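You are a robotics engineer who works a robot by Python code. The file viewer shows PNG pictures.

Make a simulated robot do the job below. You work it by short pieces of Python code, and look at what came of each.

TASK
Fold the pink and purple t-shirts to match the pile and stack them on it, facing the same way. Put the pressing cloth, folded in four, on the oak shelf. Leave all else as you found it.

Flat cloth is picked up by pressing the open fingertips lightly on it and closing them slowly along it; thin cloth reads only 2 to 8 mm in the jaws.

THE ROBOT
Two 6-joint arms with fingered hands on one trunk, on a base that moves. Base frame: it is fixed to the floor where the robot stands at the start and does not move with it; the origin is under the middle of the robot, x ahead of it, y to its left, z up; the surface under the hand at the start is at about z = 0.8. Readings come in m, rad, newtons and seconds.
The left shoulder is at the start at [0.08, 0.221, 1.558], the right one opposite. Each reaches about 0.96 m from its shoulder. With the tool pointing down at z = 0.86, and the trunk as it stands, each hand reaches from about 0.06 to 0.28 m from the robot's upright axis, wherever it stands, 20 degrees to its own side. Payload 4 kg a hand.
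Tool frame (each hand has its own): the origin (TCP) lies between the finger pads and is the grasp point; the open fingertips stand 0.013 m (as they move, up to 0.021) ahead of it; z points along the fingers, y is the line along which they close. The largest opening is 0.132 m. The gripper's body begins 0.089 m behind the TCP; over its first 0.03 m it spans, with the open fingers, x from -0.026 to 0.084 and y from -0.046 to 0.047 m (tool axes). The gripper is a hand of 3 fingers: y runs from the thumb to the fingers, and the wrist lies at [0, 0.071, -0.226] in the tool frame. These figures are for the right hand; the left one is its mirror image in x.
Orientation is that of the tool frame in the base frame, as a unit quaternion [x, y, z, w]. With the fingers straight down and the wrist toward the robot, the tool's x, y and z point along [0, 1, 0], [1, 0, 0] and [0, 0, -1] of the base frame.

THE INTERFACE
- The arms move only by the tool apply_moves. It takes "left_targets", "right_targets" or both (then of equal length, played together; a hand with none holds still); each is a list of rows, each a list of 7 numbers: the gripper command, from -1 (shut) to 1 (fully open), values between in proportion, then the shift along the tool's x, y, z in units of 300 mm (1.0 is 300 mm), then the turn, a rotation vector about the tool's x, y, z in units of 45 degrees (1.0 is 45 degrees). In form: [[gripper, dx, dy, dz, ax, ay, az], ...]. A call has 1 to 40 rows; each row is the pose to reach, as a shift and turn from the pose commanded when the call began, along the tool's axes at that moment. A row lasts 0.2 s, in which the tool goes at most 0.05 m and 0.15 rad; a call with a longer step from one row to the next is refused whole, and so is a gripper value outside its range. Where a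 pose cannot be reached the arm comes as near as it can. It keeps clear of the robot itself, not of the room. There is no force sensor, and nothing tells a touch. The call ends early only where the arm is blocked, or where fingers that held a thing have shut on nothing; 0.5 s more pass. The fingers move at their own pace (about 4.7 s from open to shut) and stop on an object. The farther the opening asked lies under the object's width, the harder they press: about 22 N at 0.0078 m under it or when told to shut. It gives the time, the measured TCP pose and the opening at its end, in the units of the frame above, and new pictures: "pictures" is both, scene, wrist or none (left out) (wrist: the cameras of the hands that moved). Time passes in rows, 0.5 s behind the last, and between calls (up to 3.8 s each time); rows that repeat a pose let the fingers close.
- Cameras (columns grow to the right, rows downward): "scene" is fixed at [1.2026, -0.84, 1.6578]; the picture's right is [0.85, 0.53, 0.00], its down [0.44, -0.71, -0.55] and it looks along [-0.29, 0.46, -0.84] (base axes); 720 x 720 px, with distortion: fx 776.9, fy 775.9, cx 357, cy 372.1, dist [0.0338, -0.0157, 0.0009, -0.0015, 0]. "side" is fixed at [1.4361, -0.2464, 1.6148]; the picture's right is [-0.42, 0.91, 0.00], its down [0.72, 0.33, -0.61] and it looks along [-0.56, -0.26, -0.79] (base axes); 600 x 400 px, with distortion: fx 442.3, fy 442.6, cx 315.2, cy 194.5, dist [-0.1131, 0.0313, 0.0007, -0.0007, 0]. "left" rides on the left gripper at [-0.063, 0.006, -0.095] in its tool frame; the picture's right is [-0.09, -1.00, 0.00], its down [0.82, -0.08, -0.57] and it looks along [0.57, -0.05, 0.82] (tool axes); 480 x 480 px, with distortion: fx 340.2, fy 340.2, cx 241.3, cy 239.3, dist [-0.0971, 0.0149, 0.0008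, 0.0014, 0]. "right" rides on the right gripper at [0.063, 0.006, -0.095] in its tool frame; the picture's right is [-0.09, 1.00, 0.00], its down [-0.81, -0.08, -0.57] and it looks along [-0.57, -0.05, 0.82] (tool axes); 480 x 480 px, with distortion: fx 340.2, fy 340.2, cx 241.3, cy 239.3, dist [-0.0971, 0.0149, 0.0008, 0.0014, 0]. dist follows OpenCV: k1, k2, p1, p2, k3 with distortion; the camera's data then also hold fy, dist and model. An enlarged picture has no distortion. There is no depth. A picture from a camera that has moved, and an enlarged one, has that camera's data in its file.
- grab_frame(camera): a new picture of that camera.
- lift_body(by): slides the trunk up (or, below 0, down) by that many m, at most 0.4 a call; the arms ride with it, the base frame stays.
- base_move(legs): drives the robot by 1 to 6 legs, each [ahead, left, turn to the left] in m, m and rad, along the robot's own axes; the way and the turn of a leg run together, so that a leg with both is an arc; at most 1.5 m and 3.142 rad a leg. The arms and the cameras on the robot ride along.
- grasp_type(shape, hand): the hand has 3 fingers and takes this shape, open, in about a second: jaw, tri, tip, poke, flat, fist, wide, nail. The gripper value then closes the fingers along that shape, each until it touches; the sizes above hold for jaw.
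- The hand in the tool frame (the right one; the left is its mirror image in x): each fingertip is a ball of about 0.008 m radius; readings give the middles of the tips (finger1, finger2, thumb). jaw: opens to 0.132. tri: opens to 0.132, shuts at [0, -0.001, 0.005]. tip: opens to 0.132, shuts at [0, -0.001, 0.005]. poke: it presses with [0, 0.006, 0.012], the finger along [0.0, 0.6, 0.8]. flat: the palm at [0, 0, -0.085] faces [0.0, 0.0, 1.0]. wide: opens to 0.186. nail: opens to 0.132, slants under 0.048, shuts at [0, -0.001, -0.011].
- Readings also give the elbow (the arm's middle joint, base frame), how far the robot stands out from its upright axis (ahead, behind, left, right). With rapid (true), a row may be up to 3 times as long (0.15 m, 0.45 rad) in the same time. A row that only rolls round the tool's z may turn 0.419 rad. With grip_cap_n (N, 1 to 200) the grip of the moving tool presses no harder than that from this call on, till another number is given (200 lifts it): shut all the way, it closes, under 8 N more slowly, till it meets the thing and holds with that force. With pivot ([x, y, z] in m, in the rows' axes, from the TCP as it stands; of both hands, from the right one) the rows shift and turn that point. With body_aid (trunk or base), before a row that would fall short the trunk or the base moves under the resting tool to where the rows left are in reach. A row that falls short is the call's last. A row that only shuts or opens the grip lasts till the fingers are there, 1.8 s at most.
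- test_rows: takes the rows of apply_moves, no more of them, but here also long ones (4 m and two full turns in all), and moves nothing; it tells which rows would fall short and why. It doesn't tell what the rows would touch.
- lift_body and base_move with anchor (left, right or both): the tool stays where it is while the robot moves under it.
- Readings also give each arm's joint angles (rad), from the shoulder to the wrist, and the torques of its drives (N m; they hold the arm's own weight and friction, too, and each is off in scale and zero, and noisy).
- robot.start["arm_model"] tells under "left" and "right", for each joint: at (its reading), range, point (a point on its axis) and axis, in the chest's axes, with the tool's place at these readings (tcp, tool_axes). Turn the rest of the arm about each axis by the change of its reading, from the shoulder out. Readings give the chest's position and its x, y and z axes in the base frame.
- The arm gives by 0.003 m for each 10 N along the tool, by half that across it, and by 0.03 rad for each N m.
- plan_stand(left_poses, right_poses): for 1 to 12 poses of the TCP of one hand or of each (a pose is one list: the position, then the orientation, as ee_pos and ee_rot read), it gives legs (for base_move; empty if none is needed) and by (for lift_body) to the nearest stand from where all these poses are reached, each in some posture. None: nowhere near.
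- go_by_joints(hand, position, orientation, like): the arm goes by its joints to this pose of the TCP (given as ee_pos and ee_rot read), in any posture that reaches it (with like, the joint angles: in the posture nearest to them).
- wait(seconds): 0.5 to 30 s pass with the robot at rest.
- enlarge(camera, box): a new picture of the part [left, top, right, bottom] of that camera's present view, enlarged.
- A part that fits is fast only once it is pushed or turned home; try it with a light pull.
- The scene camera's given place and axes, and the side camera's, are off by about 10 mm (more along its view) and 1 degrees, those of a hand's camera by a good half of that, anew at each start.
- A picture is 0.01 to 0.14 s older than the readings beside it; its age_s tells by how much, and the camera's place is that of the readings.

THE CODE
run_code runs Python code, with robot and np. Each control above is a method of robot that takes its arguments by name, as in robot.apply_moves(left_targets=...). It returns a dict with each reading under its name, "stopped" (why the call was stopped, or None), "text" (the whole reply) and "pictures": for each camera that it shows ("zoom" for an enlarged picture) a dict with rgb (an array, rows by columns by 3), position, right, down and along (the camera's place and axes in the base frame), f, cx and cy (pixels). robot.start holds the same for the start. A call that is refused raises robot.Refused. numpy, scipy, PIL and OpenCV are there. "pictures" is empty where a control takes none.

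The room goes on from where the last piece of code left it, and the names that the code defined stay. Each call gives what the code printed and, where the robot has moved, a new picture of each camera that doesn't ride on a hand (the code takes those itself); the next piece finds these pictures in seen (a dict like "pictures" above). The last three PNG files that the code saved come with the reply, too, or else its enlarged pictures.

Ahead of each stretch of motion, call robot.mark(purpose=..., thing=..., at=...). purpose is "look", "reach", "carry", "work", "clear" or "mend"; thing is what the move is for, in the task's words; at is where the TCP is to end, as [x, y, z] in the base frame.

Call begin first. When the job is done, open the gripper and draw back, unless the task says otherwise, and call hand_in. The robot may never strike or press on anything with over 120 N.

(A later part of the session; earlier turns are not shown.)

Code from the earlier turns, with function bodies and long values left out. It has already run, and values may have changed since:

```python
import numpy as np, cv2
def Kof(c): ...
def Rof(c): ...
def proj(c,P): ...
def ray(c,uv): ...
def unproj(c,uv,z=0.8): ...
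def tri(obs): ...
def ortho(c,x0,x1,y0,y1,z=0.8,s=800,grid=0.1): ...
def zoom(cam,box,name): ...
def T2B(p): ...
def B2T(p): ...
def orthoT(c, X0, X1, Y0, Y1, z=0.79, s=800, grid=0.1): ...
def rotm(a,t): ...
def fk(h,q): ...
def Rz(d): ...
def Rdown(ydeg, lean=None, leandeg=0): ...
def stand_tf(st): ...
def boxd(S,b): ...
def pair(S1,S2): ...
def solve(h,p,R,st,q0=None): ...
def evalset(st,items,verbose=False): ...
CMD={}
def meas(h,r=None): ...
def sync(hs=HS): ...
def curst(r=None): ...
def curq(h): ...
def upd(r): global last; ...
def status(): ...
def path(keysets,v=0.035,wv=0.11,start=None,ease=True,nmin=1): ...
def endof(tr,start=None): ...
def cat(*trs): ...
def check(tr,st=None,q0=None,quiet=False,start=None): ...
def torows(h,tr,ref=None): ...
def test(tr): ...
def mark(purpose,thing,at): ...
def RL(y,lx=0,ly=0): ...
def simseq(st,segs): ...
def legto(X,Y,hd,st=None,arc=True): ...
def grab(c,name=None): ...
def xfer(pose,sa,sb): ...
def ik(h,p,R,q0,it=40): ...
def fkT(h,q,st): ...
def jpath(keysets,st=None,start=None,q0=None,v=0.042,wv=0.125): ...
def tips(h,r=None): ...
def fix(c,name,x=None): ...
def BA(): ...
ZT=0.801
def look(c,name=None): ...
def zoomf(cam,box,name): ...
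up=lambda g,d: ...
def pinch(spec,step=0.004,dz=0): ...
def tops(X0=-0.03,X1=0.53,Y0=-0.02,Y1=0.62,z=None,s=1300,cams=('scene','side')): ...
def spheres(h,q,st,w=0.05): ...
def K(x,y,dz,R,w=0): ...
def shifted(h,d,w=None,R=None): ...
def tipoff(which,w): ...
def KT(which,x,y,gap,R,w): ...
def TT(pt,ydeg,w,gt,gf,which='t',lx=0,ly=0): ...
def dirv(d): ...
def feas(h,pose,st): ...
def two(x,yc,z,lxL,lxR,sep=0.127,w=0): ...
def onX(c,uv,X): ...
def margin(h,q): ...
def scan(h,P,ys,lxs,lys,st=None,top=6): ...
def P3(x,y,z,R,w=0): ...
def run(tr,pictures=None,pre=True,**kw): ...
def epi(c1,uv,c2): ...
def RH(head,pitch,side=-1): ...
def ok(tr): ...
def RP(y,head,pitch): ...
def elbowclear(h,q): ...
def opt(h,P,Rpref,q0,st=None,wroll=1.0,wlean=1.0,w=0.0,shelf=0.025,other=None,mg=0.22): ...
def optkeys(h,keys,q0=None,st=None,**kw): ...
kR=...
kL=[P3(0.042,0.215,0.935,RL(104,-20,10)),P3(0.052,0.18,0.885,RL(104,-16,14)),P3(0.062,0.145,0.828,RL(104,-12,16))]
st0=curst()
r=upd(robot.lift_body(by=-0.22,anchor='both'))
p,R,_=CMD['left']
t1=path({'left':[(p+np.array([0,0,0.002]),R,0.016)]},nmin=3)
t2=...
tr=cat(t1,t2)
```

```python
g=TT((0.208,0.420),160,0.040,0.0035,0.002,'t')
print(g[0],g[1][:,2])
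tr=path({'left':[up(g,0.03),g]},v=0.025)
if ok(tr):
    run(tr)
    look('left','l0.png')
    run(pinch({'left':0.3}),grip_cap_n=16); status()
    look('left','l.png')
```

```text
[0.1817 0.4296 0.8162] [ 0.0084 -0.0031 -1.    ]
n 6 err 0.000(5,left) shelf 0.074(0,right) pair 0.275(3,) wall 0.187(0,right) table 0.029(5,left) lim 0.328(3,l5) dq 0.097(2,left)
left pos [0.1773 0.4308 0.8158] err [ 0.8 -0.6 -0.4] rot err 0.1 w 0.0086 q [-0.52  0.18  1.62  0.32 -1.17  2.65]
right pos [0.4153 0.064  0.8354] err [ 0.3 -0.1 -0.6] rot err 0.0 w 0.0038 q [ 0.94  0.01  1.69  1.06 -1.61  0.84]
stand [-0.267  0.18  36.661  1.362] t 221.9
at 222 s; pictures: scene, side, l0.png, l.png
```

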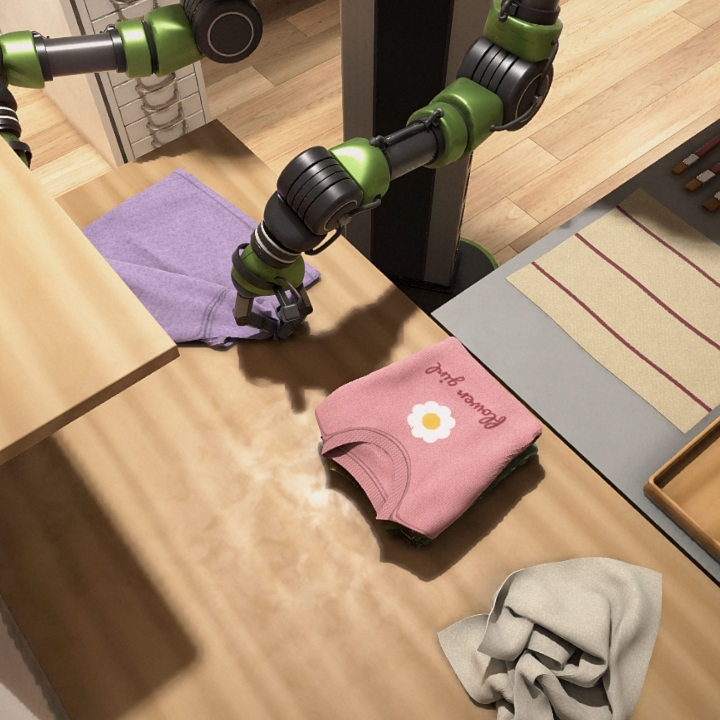

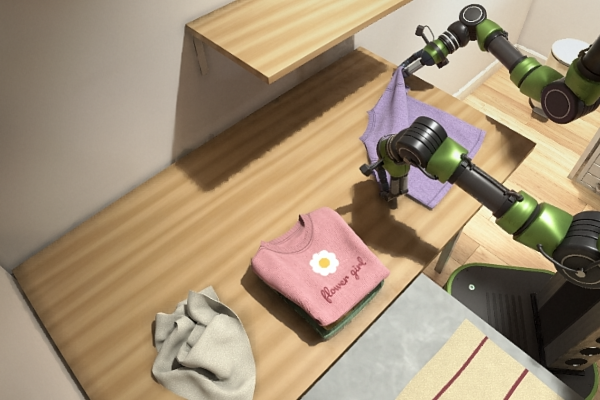

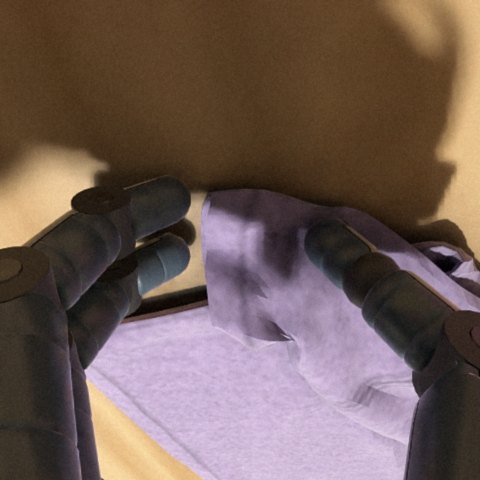

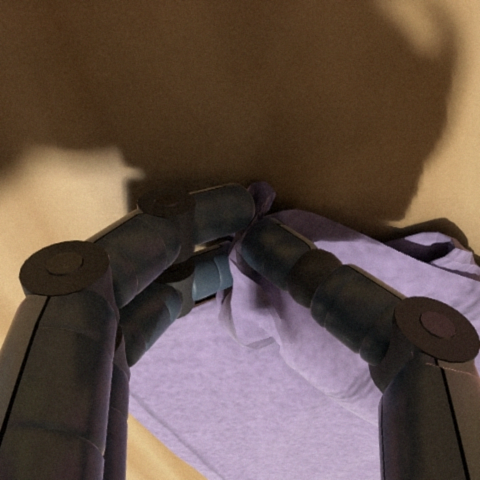

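```python
kL=optkeys('left',[P3(0.195,0.44,0.89,RL(158,-6,0)),P3(0.28,0.47,0.96,RL(152,-22,0)),P3(0.37,0.49,0.955,RL(145,-38,0)),P3(0.415,0.497,0.905,RL(140,-42,0))])
kR=optkeys('right',[P3(0.418,0.072,0.865,RP(-76,22,44)),P3(0.43,0.07,0.91,RP(-76,18,36)),P3(0.45,0.066,0.92,RP(-76,15,34)),P3(0.46,0.062,0.895,RP(-76,15,38))],shelf=0.022)
tr=path({'left':kL,'right':kR},v=0.03)
if ok(tr):
    mark('work','purple t-shirt, sleeves',(0.415,0.497,0.905))
    run(tr); status()
    look('left','l.png'); zoomf('side',[250,20,520,240],'z2.png'); zoomf('scene',[30,120,400,490],'z1.png')
```

```text
left dev [0, 0, 0, 0] q [-0.4   0.57  1.01  1.18 -0.72  1.43]
right dev [0, 0, 0, 0] q [ 0.91  0.03  1.77  1.05 -1.48  0.79]
n 14 err 0.000(8,right) shelf 0.029(10,left) pair 0.276(2,) wall 0.149(13,right) table 0.031(0,right) lim 0.355(0,l5) dq 0.180(11,left)
left pos [0.4157 0.496  0.9034] err [ 0.7 -1.  -1.6] rot err 0.4 w 0.0084 q [-0.4   0.56  1.03  1.16 -0.72  1.44]
right pos [0.4604 0.0624 0.8944] err [ 0.4  0.4 -0.6] rot err 0.2 w 0.0038 q [ 0.91  0.03  1.78  1.05 -1.48  0.79]
stand [-0.267  0.18  36.661  1.362] t 225.5
at 226 s; pictures: scene, side, l.png, z2.png, z1.png
```

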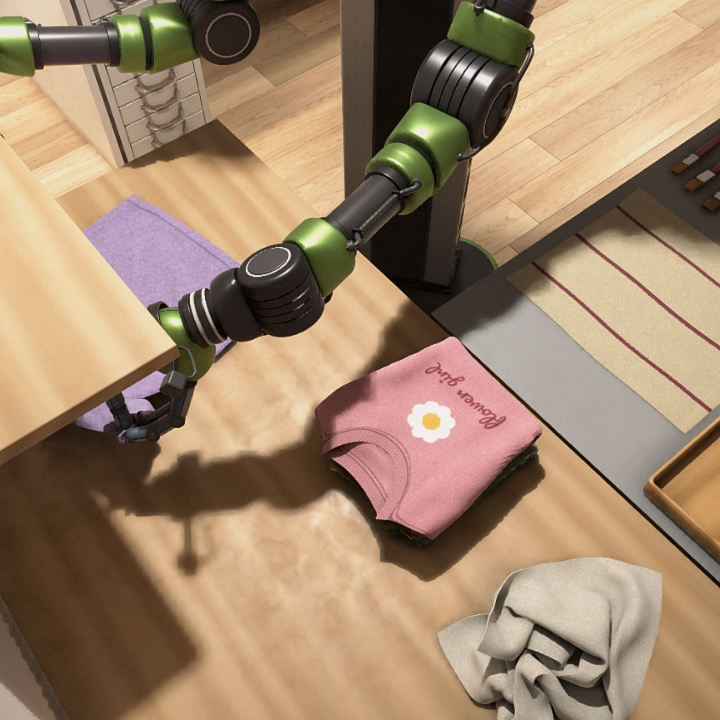

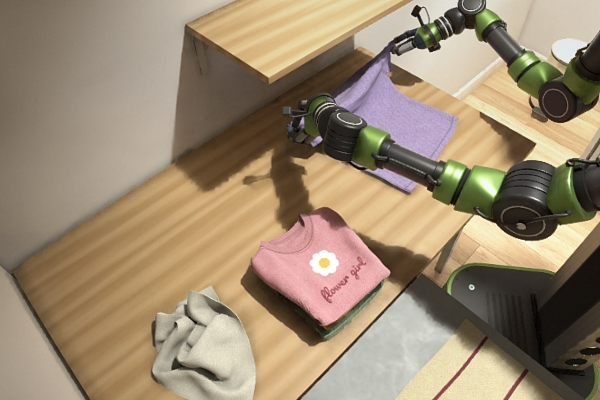

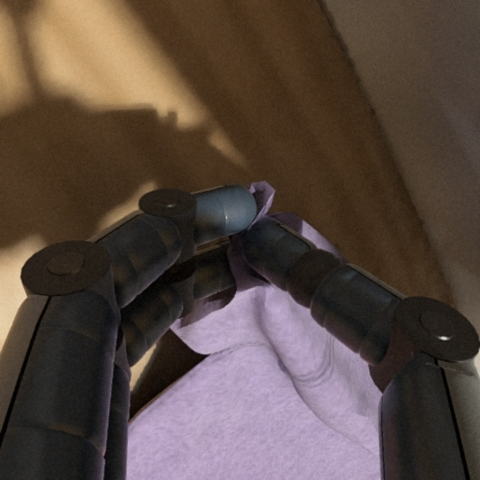

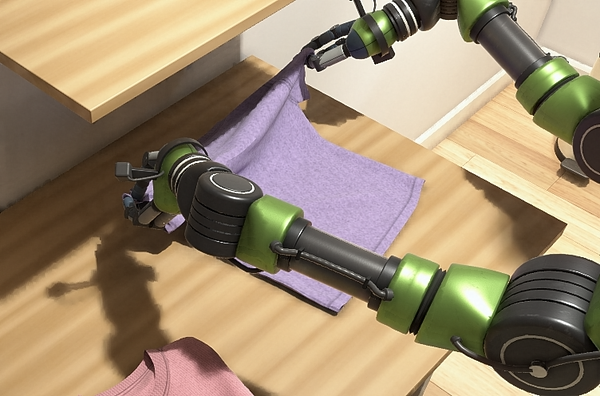

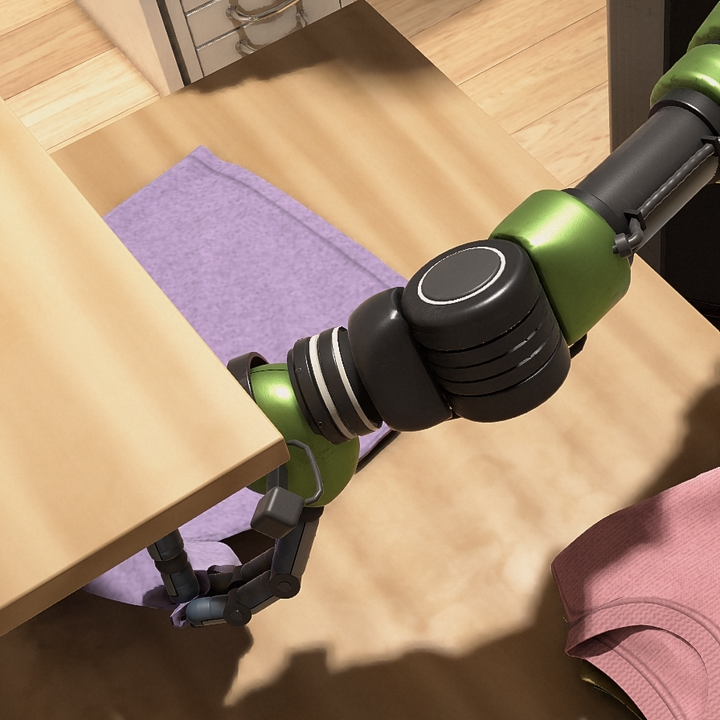

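```python
look('right','r.png')
tops(0.05,0.65,0.0,0.60,ZT+0.005,1200)
```

```text
at 226 s; pictures: r.png, a.png, b.png
```

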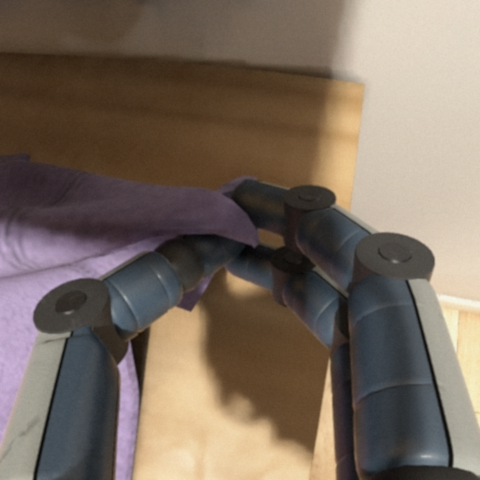

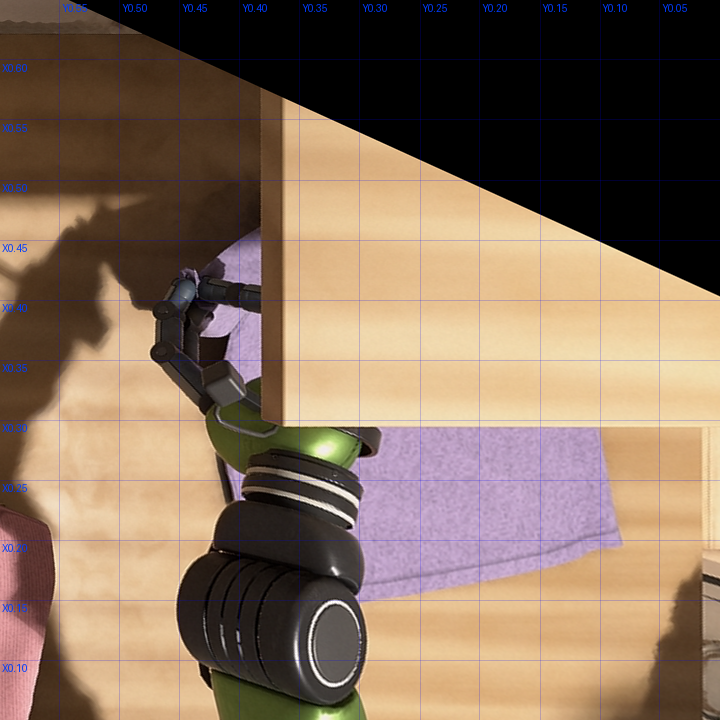

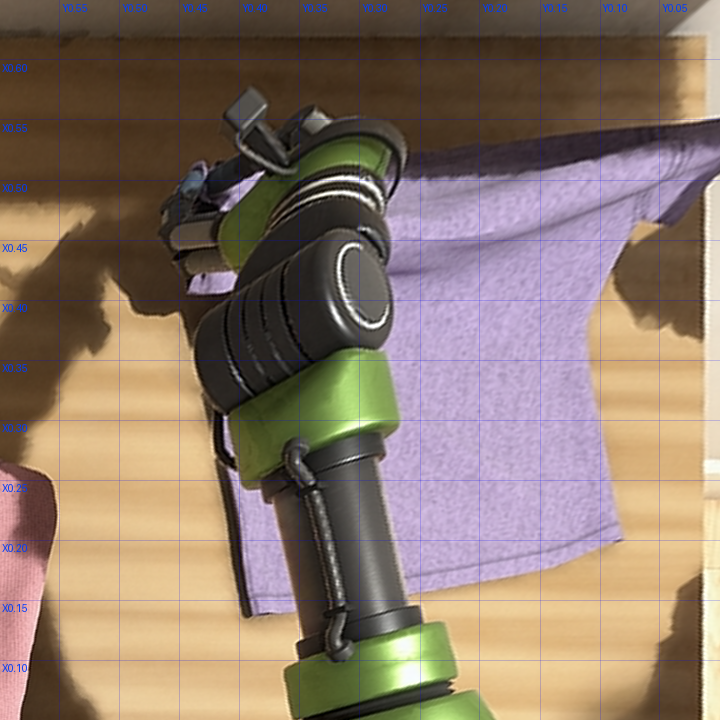

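```python
r=look('right')
for z in (0.803,0.82,0.85): print(z,B2T(unproj(r,(30,155),z)).round(3))
zoomf('right',[0,110,260,330],'z1.png')
```

```text
0.803 [[0.523 0.25  0.803]]
0.82 [[0.516 0.233 0.82 ]]
0.85 [[0.502 0.204 0.85 ]]
at 226 s; pictures: z1.png
```

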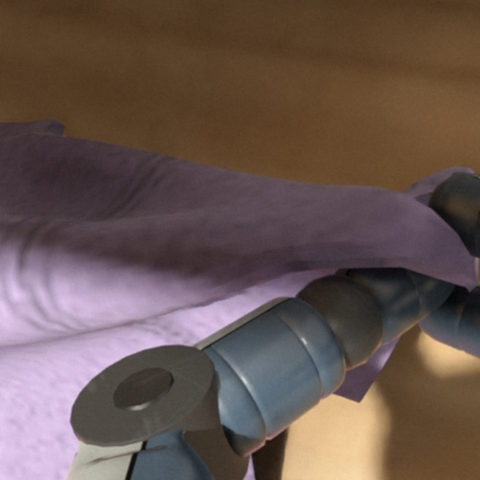

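```python
kL=optkeys('left',[P3(0.408,0.502,0.865,RL(138,-36,0)),P3(0.402,0.507,0.832,RL(136,-30,0))])
kR=optkeys('right',[P3(0.456,0.059,0.86,RP(-76,15,44)),P3(0.452,0.056,0.832,RP(-76,15,50))],shelf=0.022)
tr=path({'left':kL,'right':kR},v=0.02)
if ok(tr):
    mark('work','purple t-shirt, sleeves',(0.402,0.507,0.832))
    run(tr)
    p,R,_=CMD['left']; yh=R[:,1]
    t1=path({'left':[(p+yh*0.008+np.array([0,0,0.004]),R,0.034)]},nmin=6,ease=False)
    t2=path({'left':[P3(0.375,0.505,0.875,RL(134,-32,0),0.036),P3(0.27,0.40,0.92,RL(122,-25,8),0.036),P3(0.17,0.22,0.90,RL(108,-18,18),0.036)]},start=endof(t1))
    tr=cat(t1,t2)
    if ok(tr):
        mark('reach','purple t-shirt, right hem corner',(0.2,0.09,0.815))
        run(tr); status()
        look('right','r.png'); tops(0.05,0.65,0.0,0.60,ZT+0.005,1200)
```

```text
left dev [0, 0] q [-0.39  0.71  0.67  1.12 -0.77  1.37]
right dev [0, 0] q [ 0.89  0.09  1.62  0.94 -1.53  0.87]
n 6 err 0.000(0,right) shelf 0.040(0,right) pair 0.291(0,) wall 0.149(0,right) table 0.022(5,left) lim 0.478(5,r4) dq 0.091(3,left)
n 20 err 0.000(7,left) shelf 0.051(0,right) pair 0.125(19,) wall 0.153(0,right) table 0.020(5,left) lim 0.645(0,l2) dq 0.194(7,left)
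left pos [0.1689 0.2197 0.8995] err [-1.1 -0.3 -0.5] rot err 0.4 w 0.0338 q [-0.76  0.13  1.78  0.91 -1.26  1.95]
right pos [0.4525 0.0564 0.8314] err [ 0.5  0.4 -0.6] rot err 0.2 w 0.0038 q [ 0.88  0.08  1.64  0.94 -1.53  0.88]
stand [-0.267  0.18  36.661  1.362] t 232.9
at 233 s; pictures: scene, side, r.png, a.png, b.png
```

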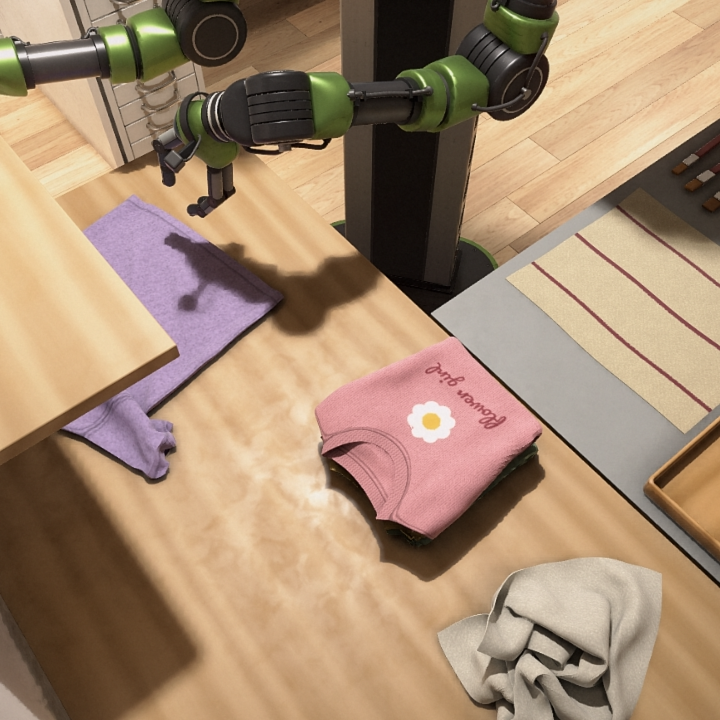

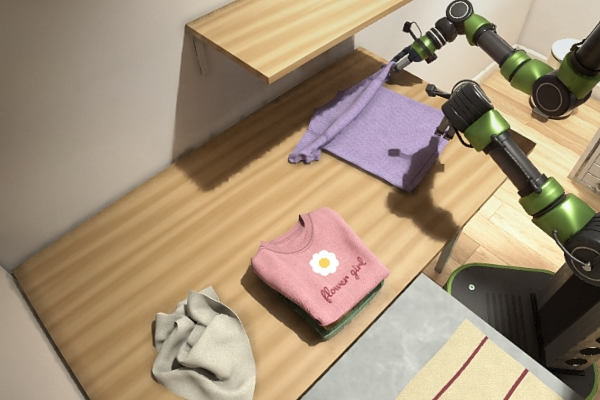

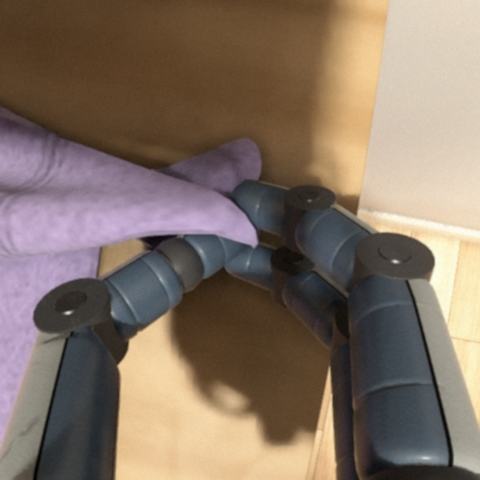

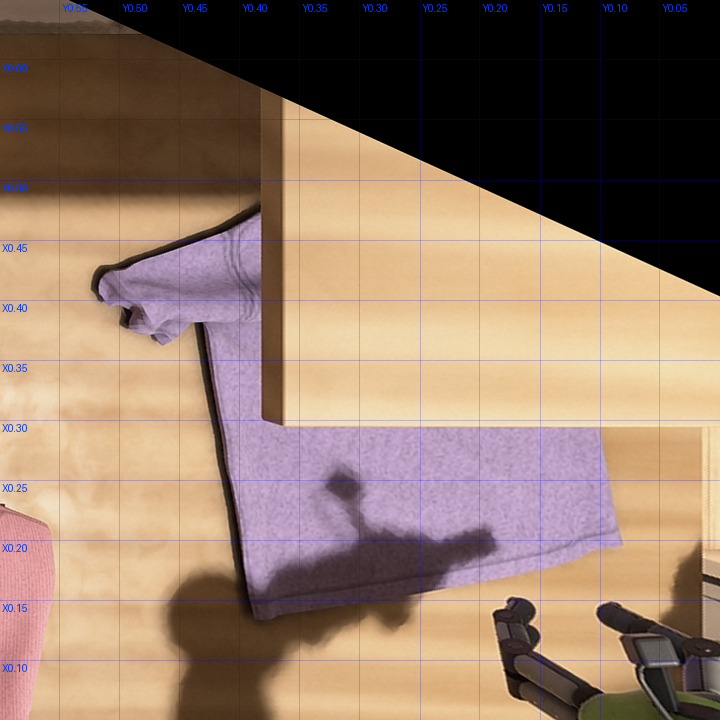

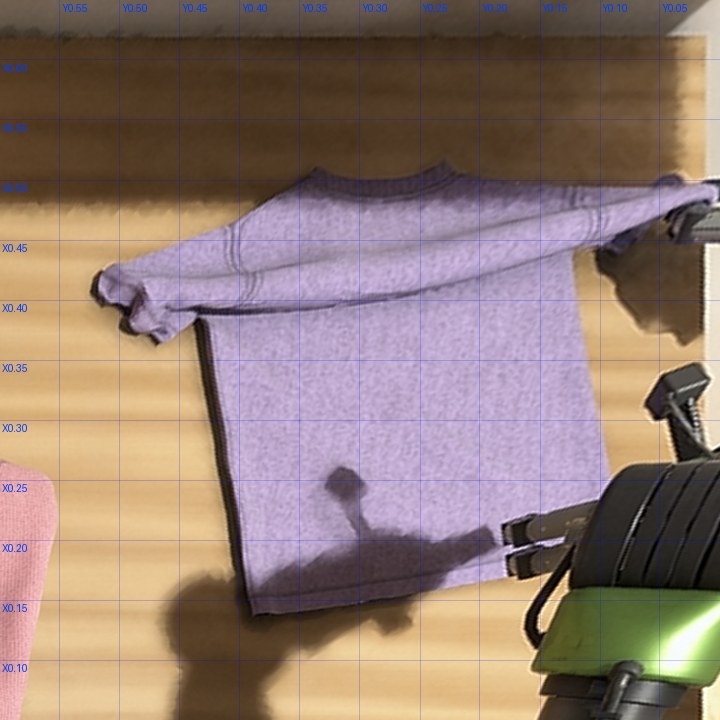

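```python
gap=0.0015
g0=TT((0.190,0.243),101,0.11,gap,gap,'m',lx=-0,ly=0)
gs=[TT((0.150,0.243),99,0.11,gap,gap,'m'),TT((0.105,0.262),94,0.11,gap,gap,'m'),TT((0.058,0.285),89,0.11,gap,gap,'m')]
t1=path({'left':[(g0[0]+np.array([-0.008,-0.005,0.045]),RL(103,-6,6),0.10),g0]},v=0.02,nmin=12)
p,R,_=CMD['right']
kR=[(p+np.array([-0.004,0,0]),R,0),P3(0.40,0.055,0.832,RP(-78,12,52)),P3(0.35,0.054,0.832,RP(-80,10,55))]
t2=path({'left':gs,'right':kR},v=0.018,start=endof(t1))
t1['right']=[CMD['right']]*len(t1['left'])
tr=cat(t1,t2)
if ok(tr):
    mark('reach','purple t-shirt, hem',tuple(g0[0]))
    run({'left':t1['left']}); status()
    look('left','l0.png')
    mark('work','purple t-shirt, hem',tuple(gs[-1][0]))
    run(t2); status()
    tops(0.0,0.60,0.0,0.60,ZT+0.005,1200)
```

```text
n 22 err 0.000(15,right) shelf 0.053(0,right) pair 0.126(0,) wall 0.157(0,right) table 0.027(20,left) lim 0.308(21,l4) dq 0.066(14,left)
left pos [0.189  0.2429 0.8148] err [-1.  -0.1 -0.2] rot err 0.4 w 0.11 q [-0.82  0.38  1.34  0.64 -1.46  1.95]
right pos [0.4522 0.0561 0.8316] err [ 0.2  0.1 -0.4] rot err 0.2 w 0.0038 q [ 0.88  0.08  1.64  0.94 -1.53  0.88]
stand [-0.267  0.18  36.661  1.362] t 236.6
left pos [0.0576 0.2849 0.815 ] err [-0.4 -0.1  0. ] rot err 0.4 w 0.1094 q [-0.77  0.05  1.78  0.7  -1.7   1.82]
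right pos [0.3507 0.0542 0.8315] err [ 0.7  0.2 -0.5] rot err 0.1 w 0.0038 q [ 0.92 -0.16  1.93  0.88 -1.58  0.99]
stand [-0.267  0.18  36.661  1.362] t 239.2
at 239 s; pictures: scene, side, l0.png, a.png, b.png
```

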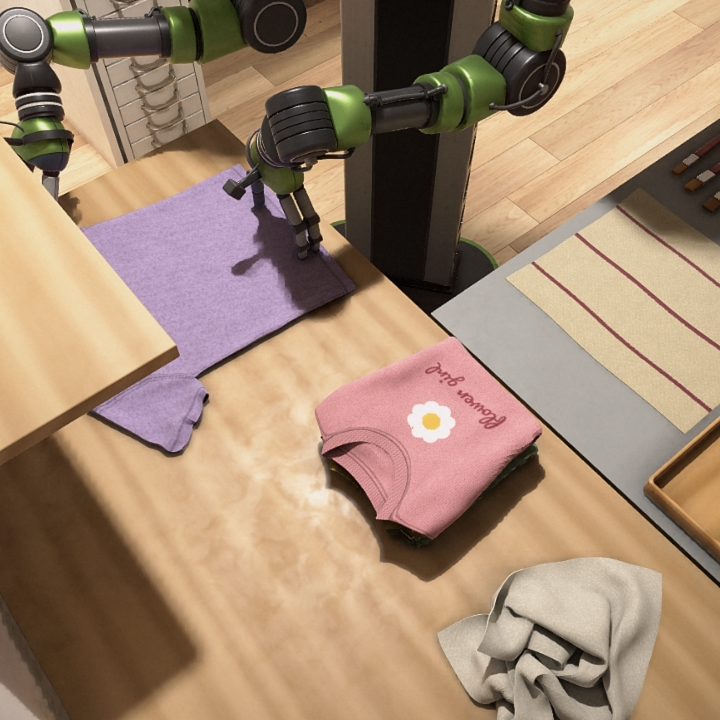

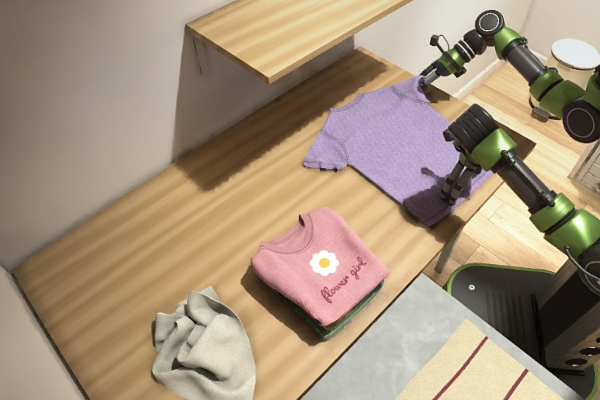

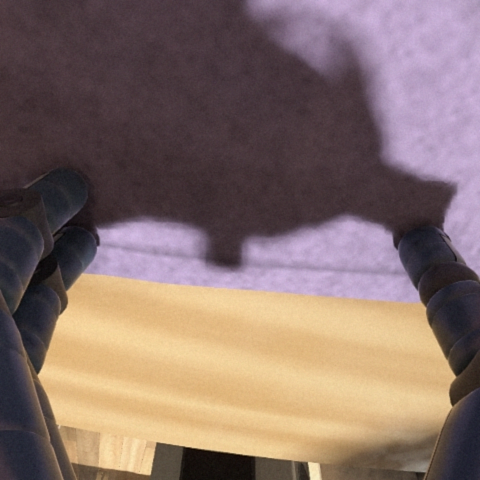

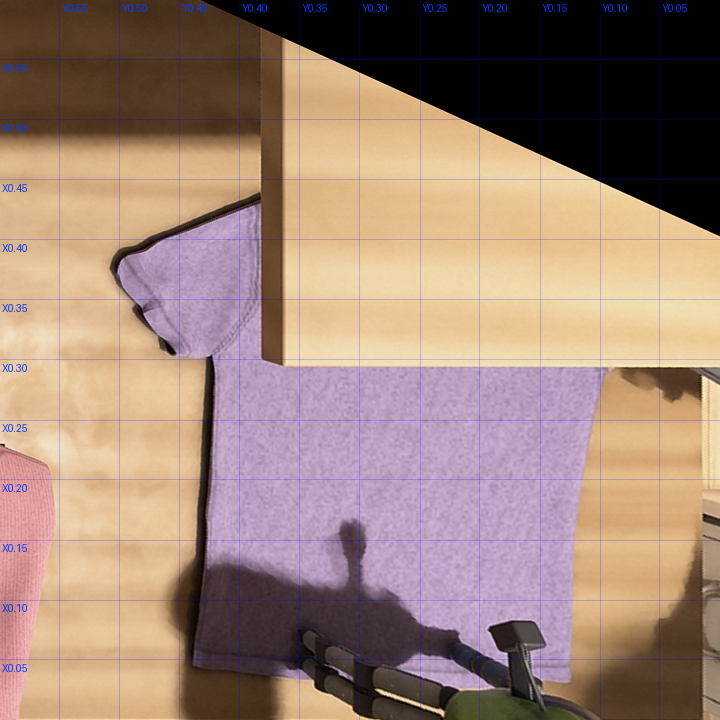

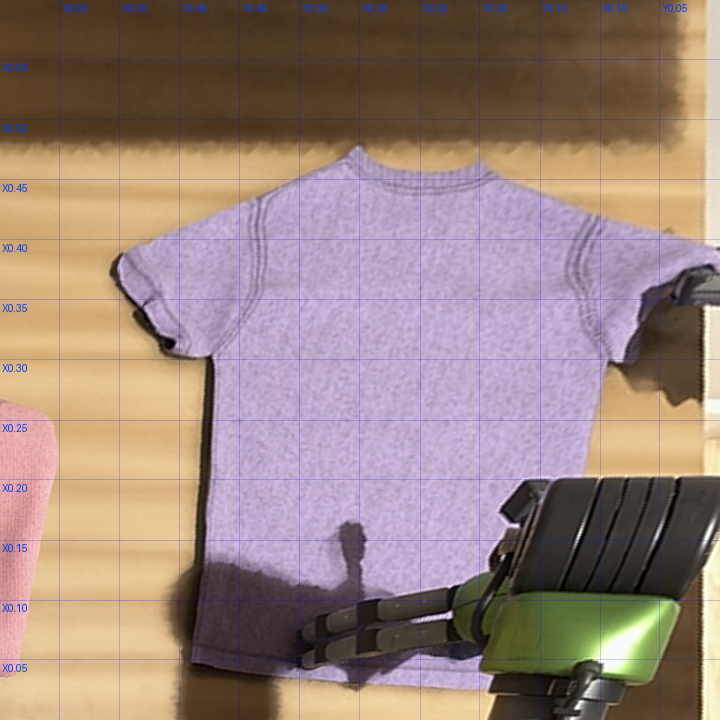

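```python
look('right','r.png'); zoomf('side',[390,50,470,130],'z2.png')
l=look('left'); 
z=zoomf('side',[290,60,520,240],'z1.png')
```

```text
at 239 s; pictures: r.png, z2.png, z1.png
```

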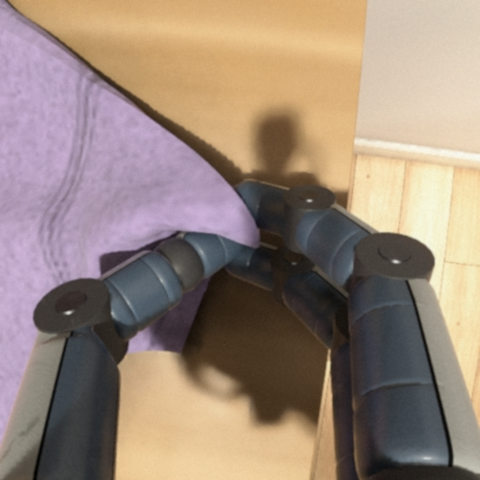

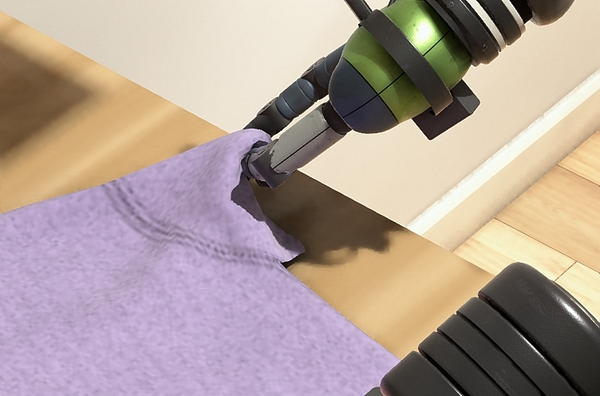

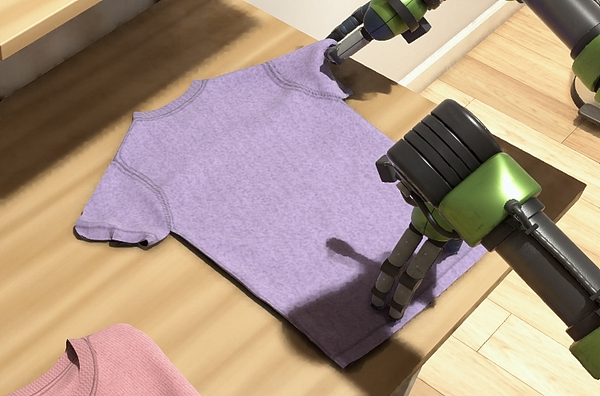

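```python
st0=curst()
for cz in (1.52,1.47,1.42,1.362):
    st=(*st0[:3],cz)
    print(cz,'L',[feas('left',p,st) for p in [P3(0.053,0.134,0.815,RL(86,0,0)),P3(0.053,0.19,0.86,RL(86,0,15)),P3(0.053,0.23,0.83,RL(86,0,30)),P3(0.06,0.2,0.815,RL(86,0,0)),P3(0.065,0.36,0.96,RL(86,-8,10)),P3(0.07,0.52,0.83,RL(86,0,25)),P3(0.07,0.52,0.83,RL(110,0,25))]])
    print(cz,'R',[feas('right',p,st) for p in [P3(0.335,0.04,0.815,RL(-105,0,0)),P3(0.335,0.04,0.815,RL(-105,-12,0)),P3(0.34,0.17,0.94,RL(-105,-25,0)),P3(0.35,0.30,0.83,RL(-105,-15,25)),P3(0.41,0.175,0.815,RL(-94,-13,0)),P3(0.42,0.34,0.96,RL(-94,-43,10)),P3(0.43,0.50,0.83,RL(-94,-20,25))]])
```

```text
1.52 L ['0.76/0', '0.66/4', '0.53/4', '0.78/4', '0.25/4', '0.20/4', '0.33/4']
1.52 R ['0.64/4', '0.77/4', '0.71/2', '0.58/5', '0.93/4', '1.02/5', 'X2']
1.47 L ['0.76/0', '0.57/4', '0.47/4', '0.65/4', '0.16/4', '0.03/4', '0.22/4']
1.47 R ['0.52/4', '0.66/4', '0.57/2', '0.60/5', '0.81/4', '0.91/2', 'X2']
1.42 L ['0.64/4', '0.49/4', '0.41/4', '0.54/4', '0.07/4', 'X4', '0.14/4']
1.42 R ['0.41/4', '0.56/4', '0.44/2', '0.61/5', '0.70/4', '0.78/2', 'X2']
1.362 L ['0.51/4', '0.39/4', '0.36/4', '0.41/4', 'X4', 'X4', '0.06/4']
1.362 R ['0.28/4', '0.43/4', '0.32/2', '0.61/5', '0.56/4', '0.67/2', '0.54/2']
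at 239 s; pictures: none, as the robot has not moved
```

```python
p,R,_=CMD['right']; yh=R[:,1]; zh=R[:,2]
t1=path({'right':[(p+yh*0.007+np.array([0,0,-0.003]),R,0.016)]},nmin=3,ease=False)
t2=path({'right':[(p+yh*0.028-zh*0.02+np.array([-0.008,0,-0.004]),R,0.018)]},start=endof(t1),v=0.015)
pl,Rl,wl=CMD['left']
t3=path({'right':[P3(0.32,0.022,0.865,RL(-92,-25,-3),0.024),P3(0.325,0.04,0.875,RL(-105,-12,0),0.028)],
         'left':[(pl+np.array([0,-0.01,0.035]),Rl,0.09),P3(0.053,0.14,0.865,RL(86,0,4),0.028)]},start=endof(t2),nmin=14)
ta=cat(t1,t2); ta['left']=[CMD['left']]*len(ta['right'])
tr=cat(ta,t3)
if ok(tr):
    mark('reach','purple t-shirt, right cuff and hem corner',(0.335,0.04,0.815))
    run(tr); status()
    r=look('right','r.png'); orthoT(r,0.25,0.45,-0.02,0.18,z=ZT+0.006,s=3000,grid=0.05).save('c.png')
    l=look('left'); orthoT(l,-0.02,0.18,0.05,0.25,z=ZT+0.006,s=3000,grid=0.05).save('d.png')
    tops(0.0,0.60,0.0,0.60,ZT+0.005,1200,cams=('side',))
```

```text
n 22 err 0.000(14,left) shelf 0.051(21,right) pair 0.023(21,) wall 0.238(21,right) table 0.027(0,left) lim 0.246(13,l4) dq 0.078(10,right)
left pos [0.0522 0.1404 0.8644] err [-0.8  0.4 -0.6] rot err 0.4 w 0.0269 q [-1.06  0.16  1.77  0.71 -1.6   2.07]
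right pos [0.3252 0.0403 0.8744] err [ 0.2  0.3 -0.6] rot err 0.2 w 0.0252 q [ 0.87 -0.06  2.06  0.75 -1.71  1.75]
stand [-0.267  0.18  36.661  1.362] t 244.1
at 244 s; pictures: scene, side, c.png, d.png, a.png
```

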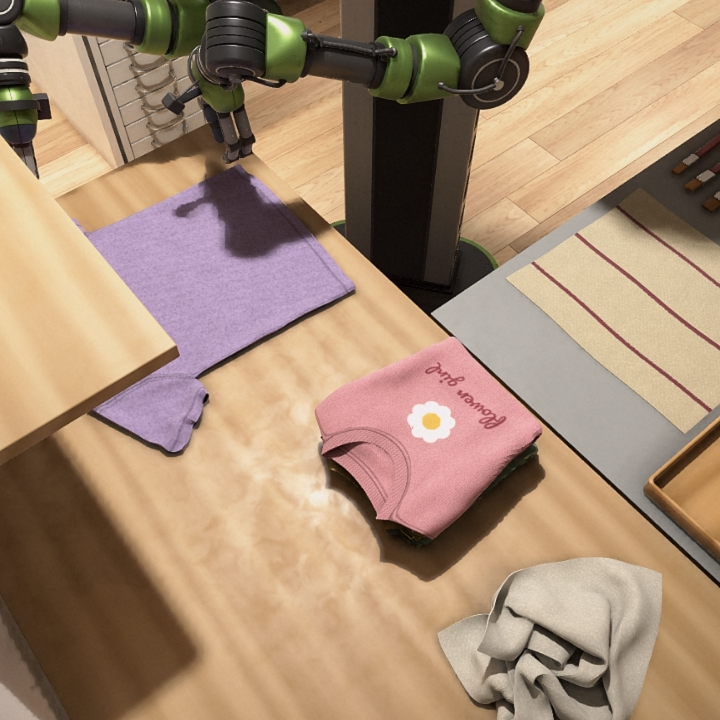

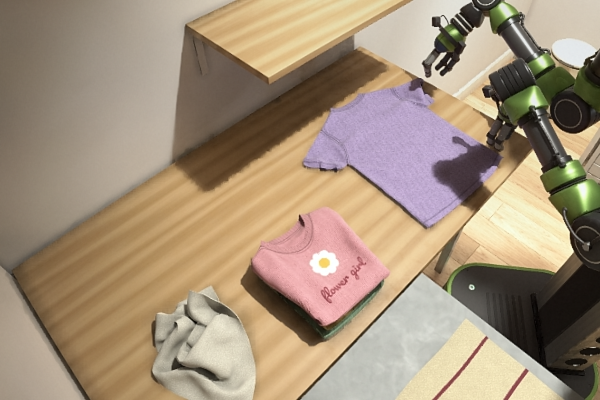

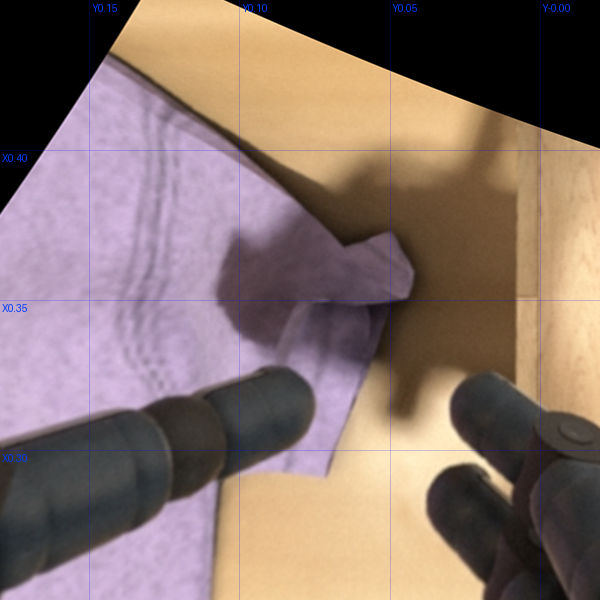

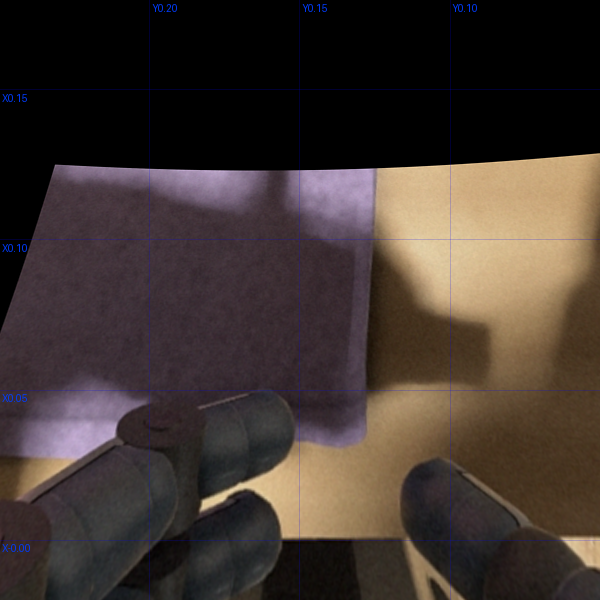

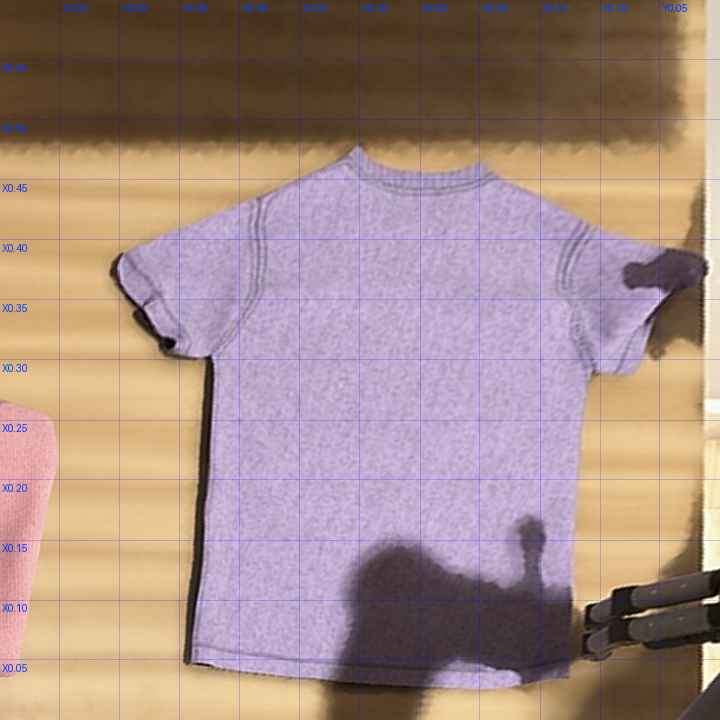

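```python
gL=TT((0.057,0.158),86,0.028,0.001,0.002,'f')
gR=TT((0.345,0.084),-105,0.028,0.002,0.001,'t',lx=-8)
print(gL[0],gR[0])
tr=path({'left':[up(gL,0.02),gL],'right':[up(gR,0.025),gR]},v=0.02)
if ok(tr):
    run(tr); status()
    run(pinch({'left':0.7,'right':-0.7}),grip_cap_n=16); status()
    look('left','l.png'); look('right','r.png')
```

```text
[0.0555 0.1358 0.815 ] [0.3388 0.063  0.8158]
n 6 err 0.000(0,right) shelf 0.028(2,right) pair 0.003(3,) wall 0.214(4,right) table 0.026(5,left) lim 0.306(0,r4) dq 0.053(2,right)
left pos [0.0542 0.1359 0.8153] err [-1.3  0.1  0.3] rot err 0.2 w 0.0277 q [-1.12  0.18  1.63  0.59 -1.52  2.04]
right pos [0.3392 0.0636 0.8167] err [0.4 0.5 0.9] rot err 0.2 w 0.0258 q [ 0.75 -0.03  1.87  0.64 -1.59  1.77]
stand [-0.267  0.18  36.661  1.363] t 245.9
left pos [0.0551 0.1444 0.8144] err [-0.9  0.1 -0.6] rot err 0.2 w 0.008 q [-1.11  0.17  1.64  0.6  -1.53  2.03]
right pos [0.3413 0.0711 0.8152] err [ 0.3 -0.  -0.6] rot err 0.1 w 0.008 q [ 0.73 -0.02  1.87  0.63 -1.58  1.78]
stand [-0.267  0.18  36.661  1.362] t 248.1
at 248 s; pictures: scene, side, l.png, r.png
```

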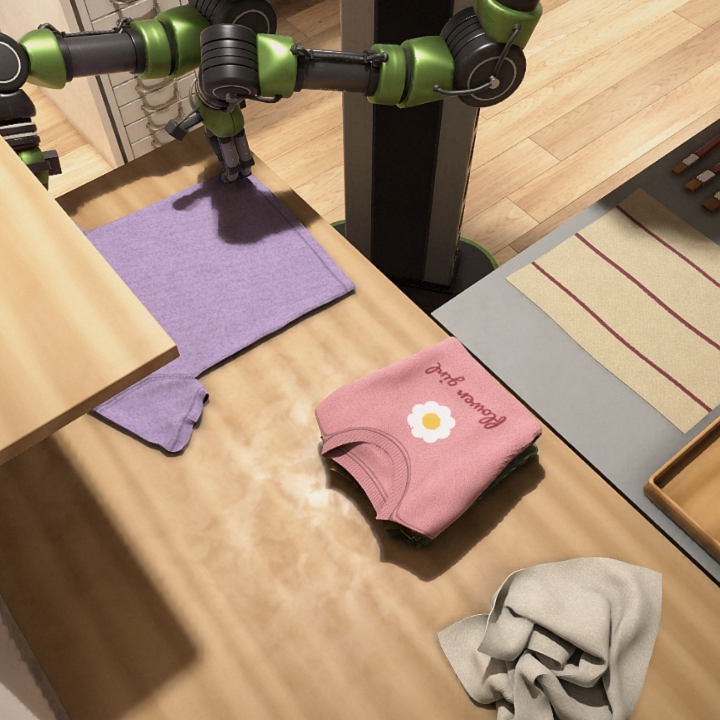

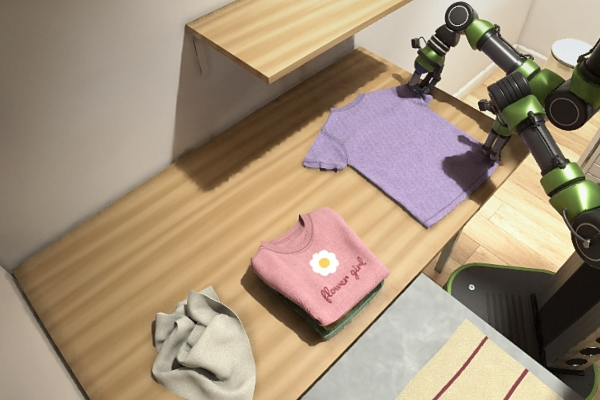

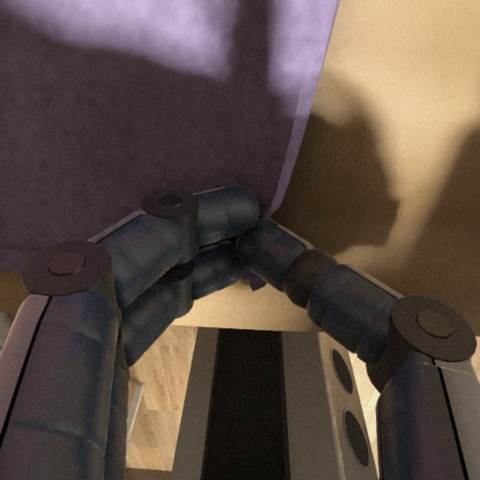

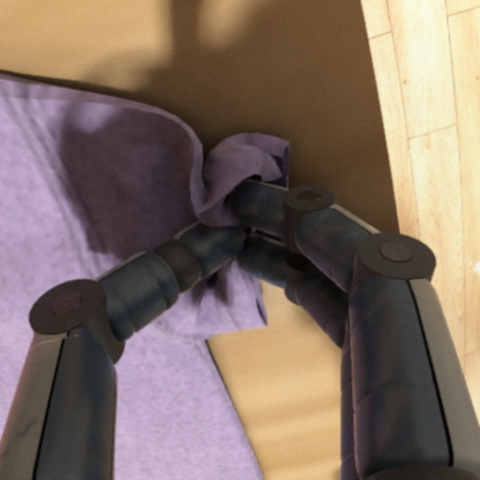

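```python
n_=np.array([0.075,1,0]); n_/=np.linalg.norm(n_)
def arc(p0,r0,r1,ths,zend,k=0.95):
    c=p0+n_*r0; out=[]
    for th in ths:
        t=np.radians(th); rr=r0+(r1-r0)*th/180
        out.append(c-n_*rr*np.cos(t)+np.array([0,0,rr*k*np.sin(t)+(zend-p0[2])*th/180]))
    return out
ths=(45,90,135,180)
pL=arc(CMD['left'][0],0.050,0.046,ths,0.827,1.0); pR=arc(CMD['right'][0],0.102,0.098,ths,0.829,0.92)
kL=[P3(*p,RL(86,0,ly)) for p,ly in zip(pL,(5,12,20,27))]
kR=optkeys('right',[P3(*p,RL(y,lx,ly)) for p,y,lx,ly in zip(pR,(-103,-99,-95,-92),(-17,-24,-22,-14),(3,10,18,25))],shelf=0.022)
tr=path({'left':kL,'right':kR},v=0.028)
if ok(tr):
    mark('work','purple t-shirt, fold right side in',tuple(pR[-1]))
    run(tr); status()
    look('left','l.png'); look('right','r.png'); zoomf('side',[290,60,520,240],'z1.png')
```

```text
right dev [0, 0, 0, 0] q [ 0.05  0.18  1.65  0.09 -1.49  2.12]
n 13 err 0.000(12,left) shelf 0.028(11,right) pair 0.014(0,) wall 0.207(12,right) table 0.017(12,left) lim 0.333(9,l4) dq 0.120(10,right)
left pos [0.0622 0.2404 0.8264] err [-1.   0.4 -0.6] rot err 0.4 w 0.0061 q [-0.64  0.06  1.64  1.18 -1.67  1.64]
right pos [0.3563 0.2709 0.8285] err [ 0.4  0.3 -0.5] rot err 0.2 w 0.0044 q [ 0.04  0.18  1.66  0.09 -1.49  2.12]
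stand [-0.267  0.18  36.661  1.362] t 252.6
at 253 s; pictures: scene, side, l.png, r.png, z1.png
```

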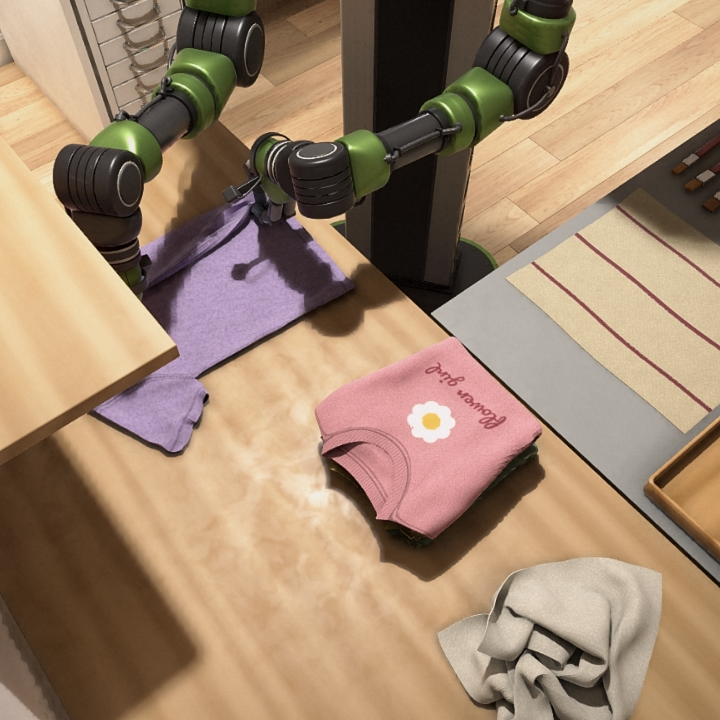

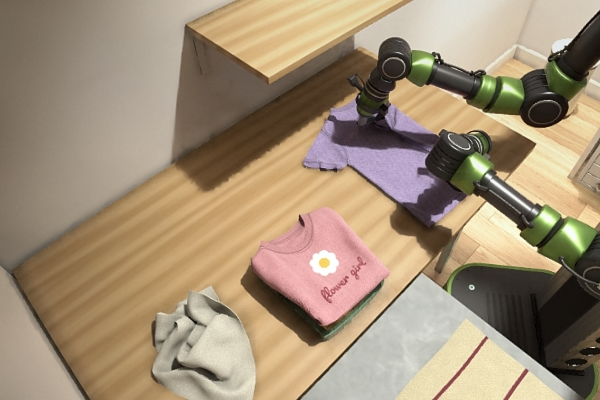

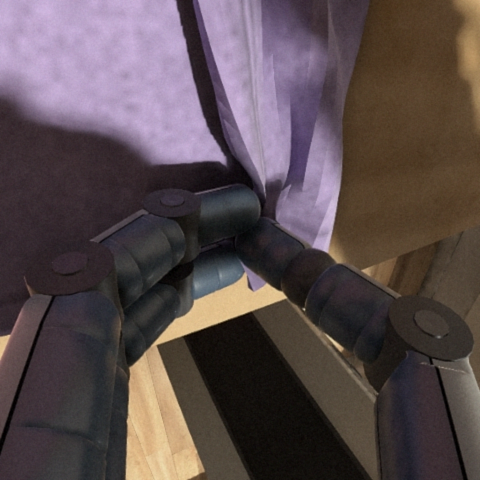

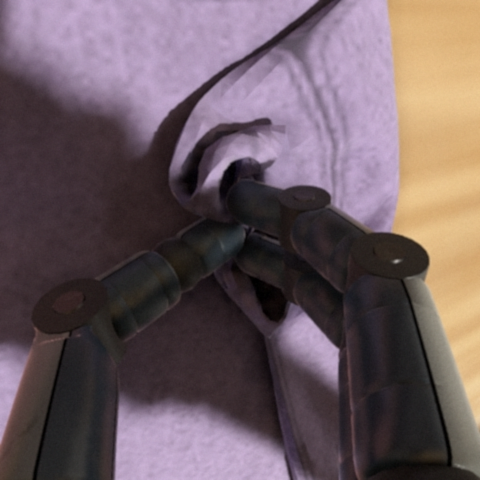

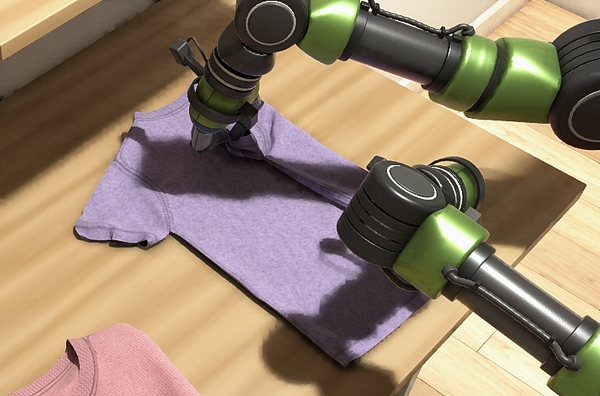

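```python
l=look('left'); r=look('right')
for nm,c,uvs in (('l',l,[(330,250),(345,120),(368,10)]),('r',r,[(388,10),(397,100),(399,200),(395,225)])):
    for uv in uvs:
        p=B2T(unproj(c,uv,ZT+0.008))[0]; print(nm,p.round(3),'v',round(p[1]-(0.2865-0.075*p[0]),3))
tops(0.0,0.50,0.05,0.55,ZT+0.008,1400)
```

```text
l [0.03  0.185 0.809] v -0.099
l [0.095 0.191 0.809] v -0.088
l [0.132 0.19  0.809] v -0.087
r [0.433 0.175 0.809] v -0.079
r [0.393 0.172 0.809] v -0.085
r [0.342 0.171 0.809] v -0.089
r [0.329 0.174 0.809] v -0.087
at 258 s; pictures: a.png, b.png
```

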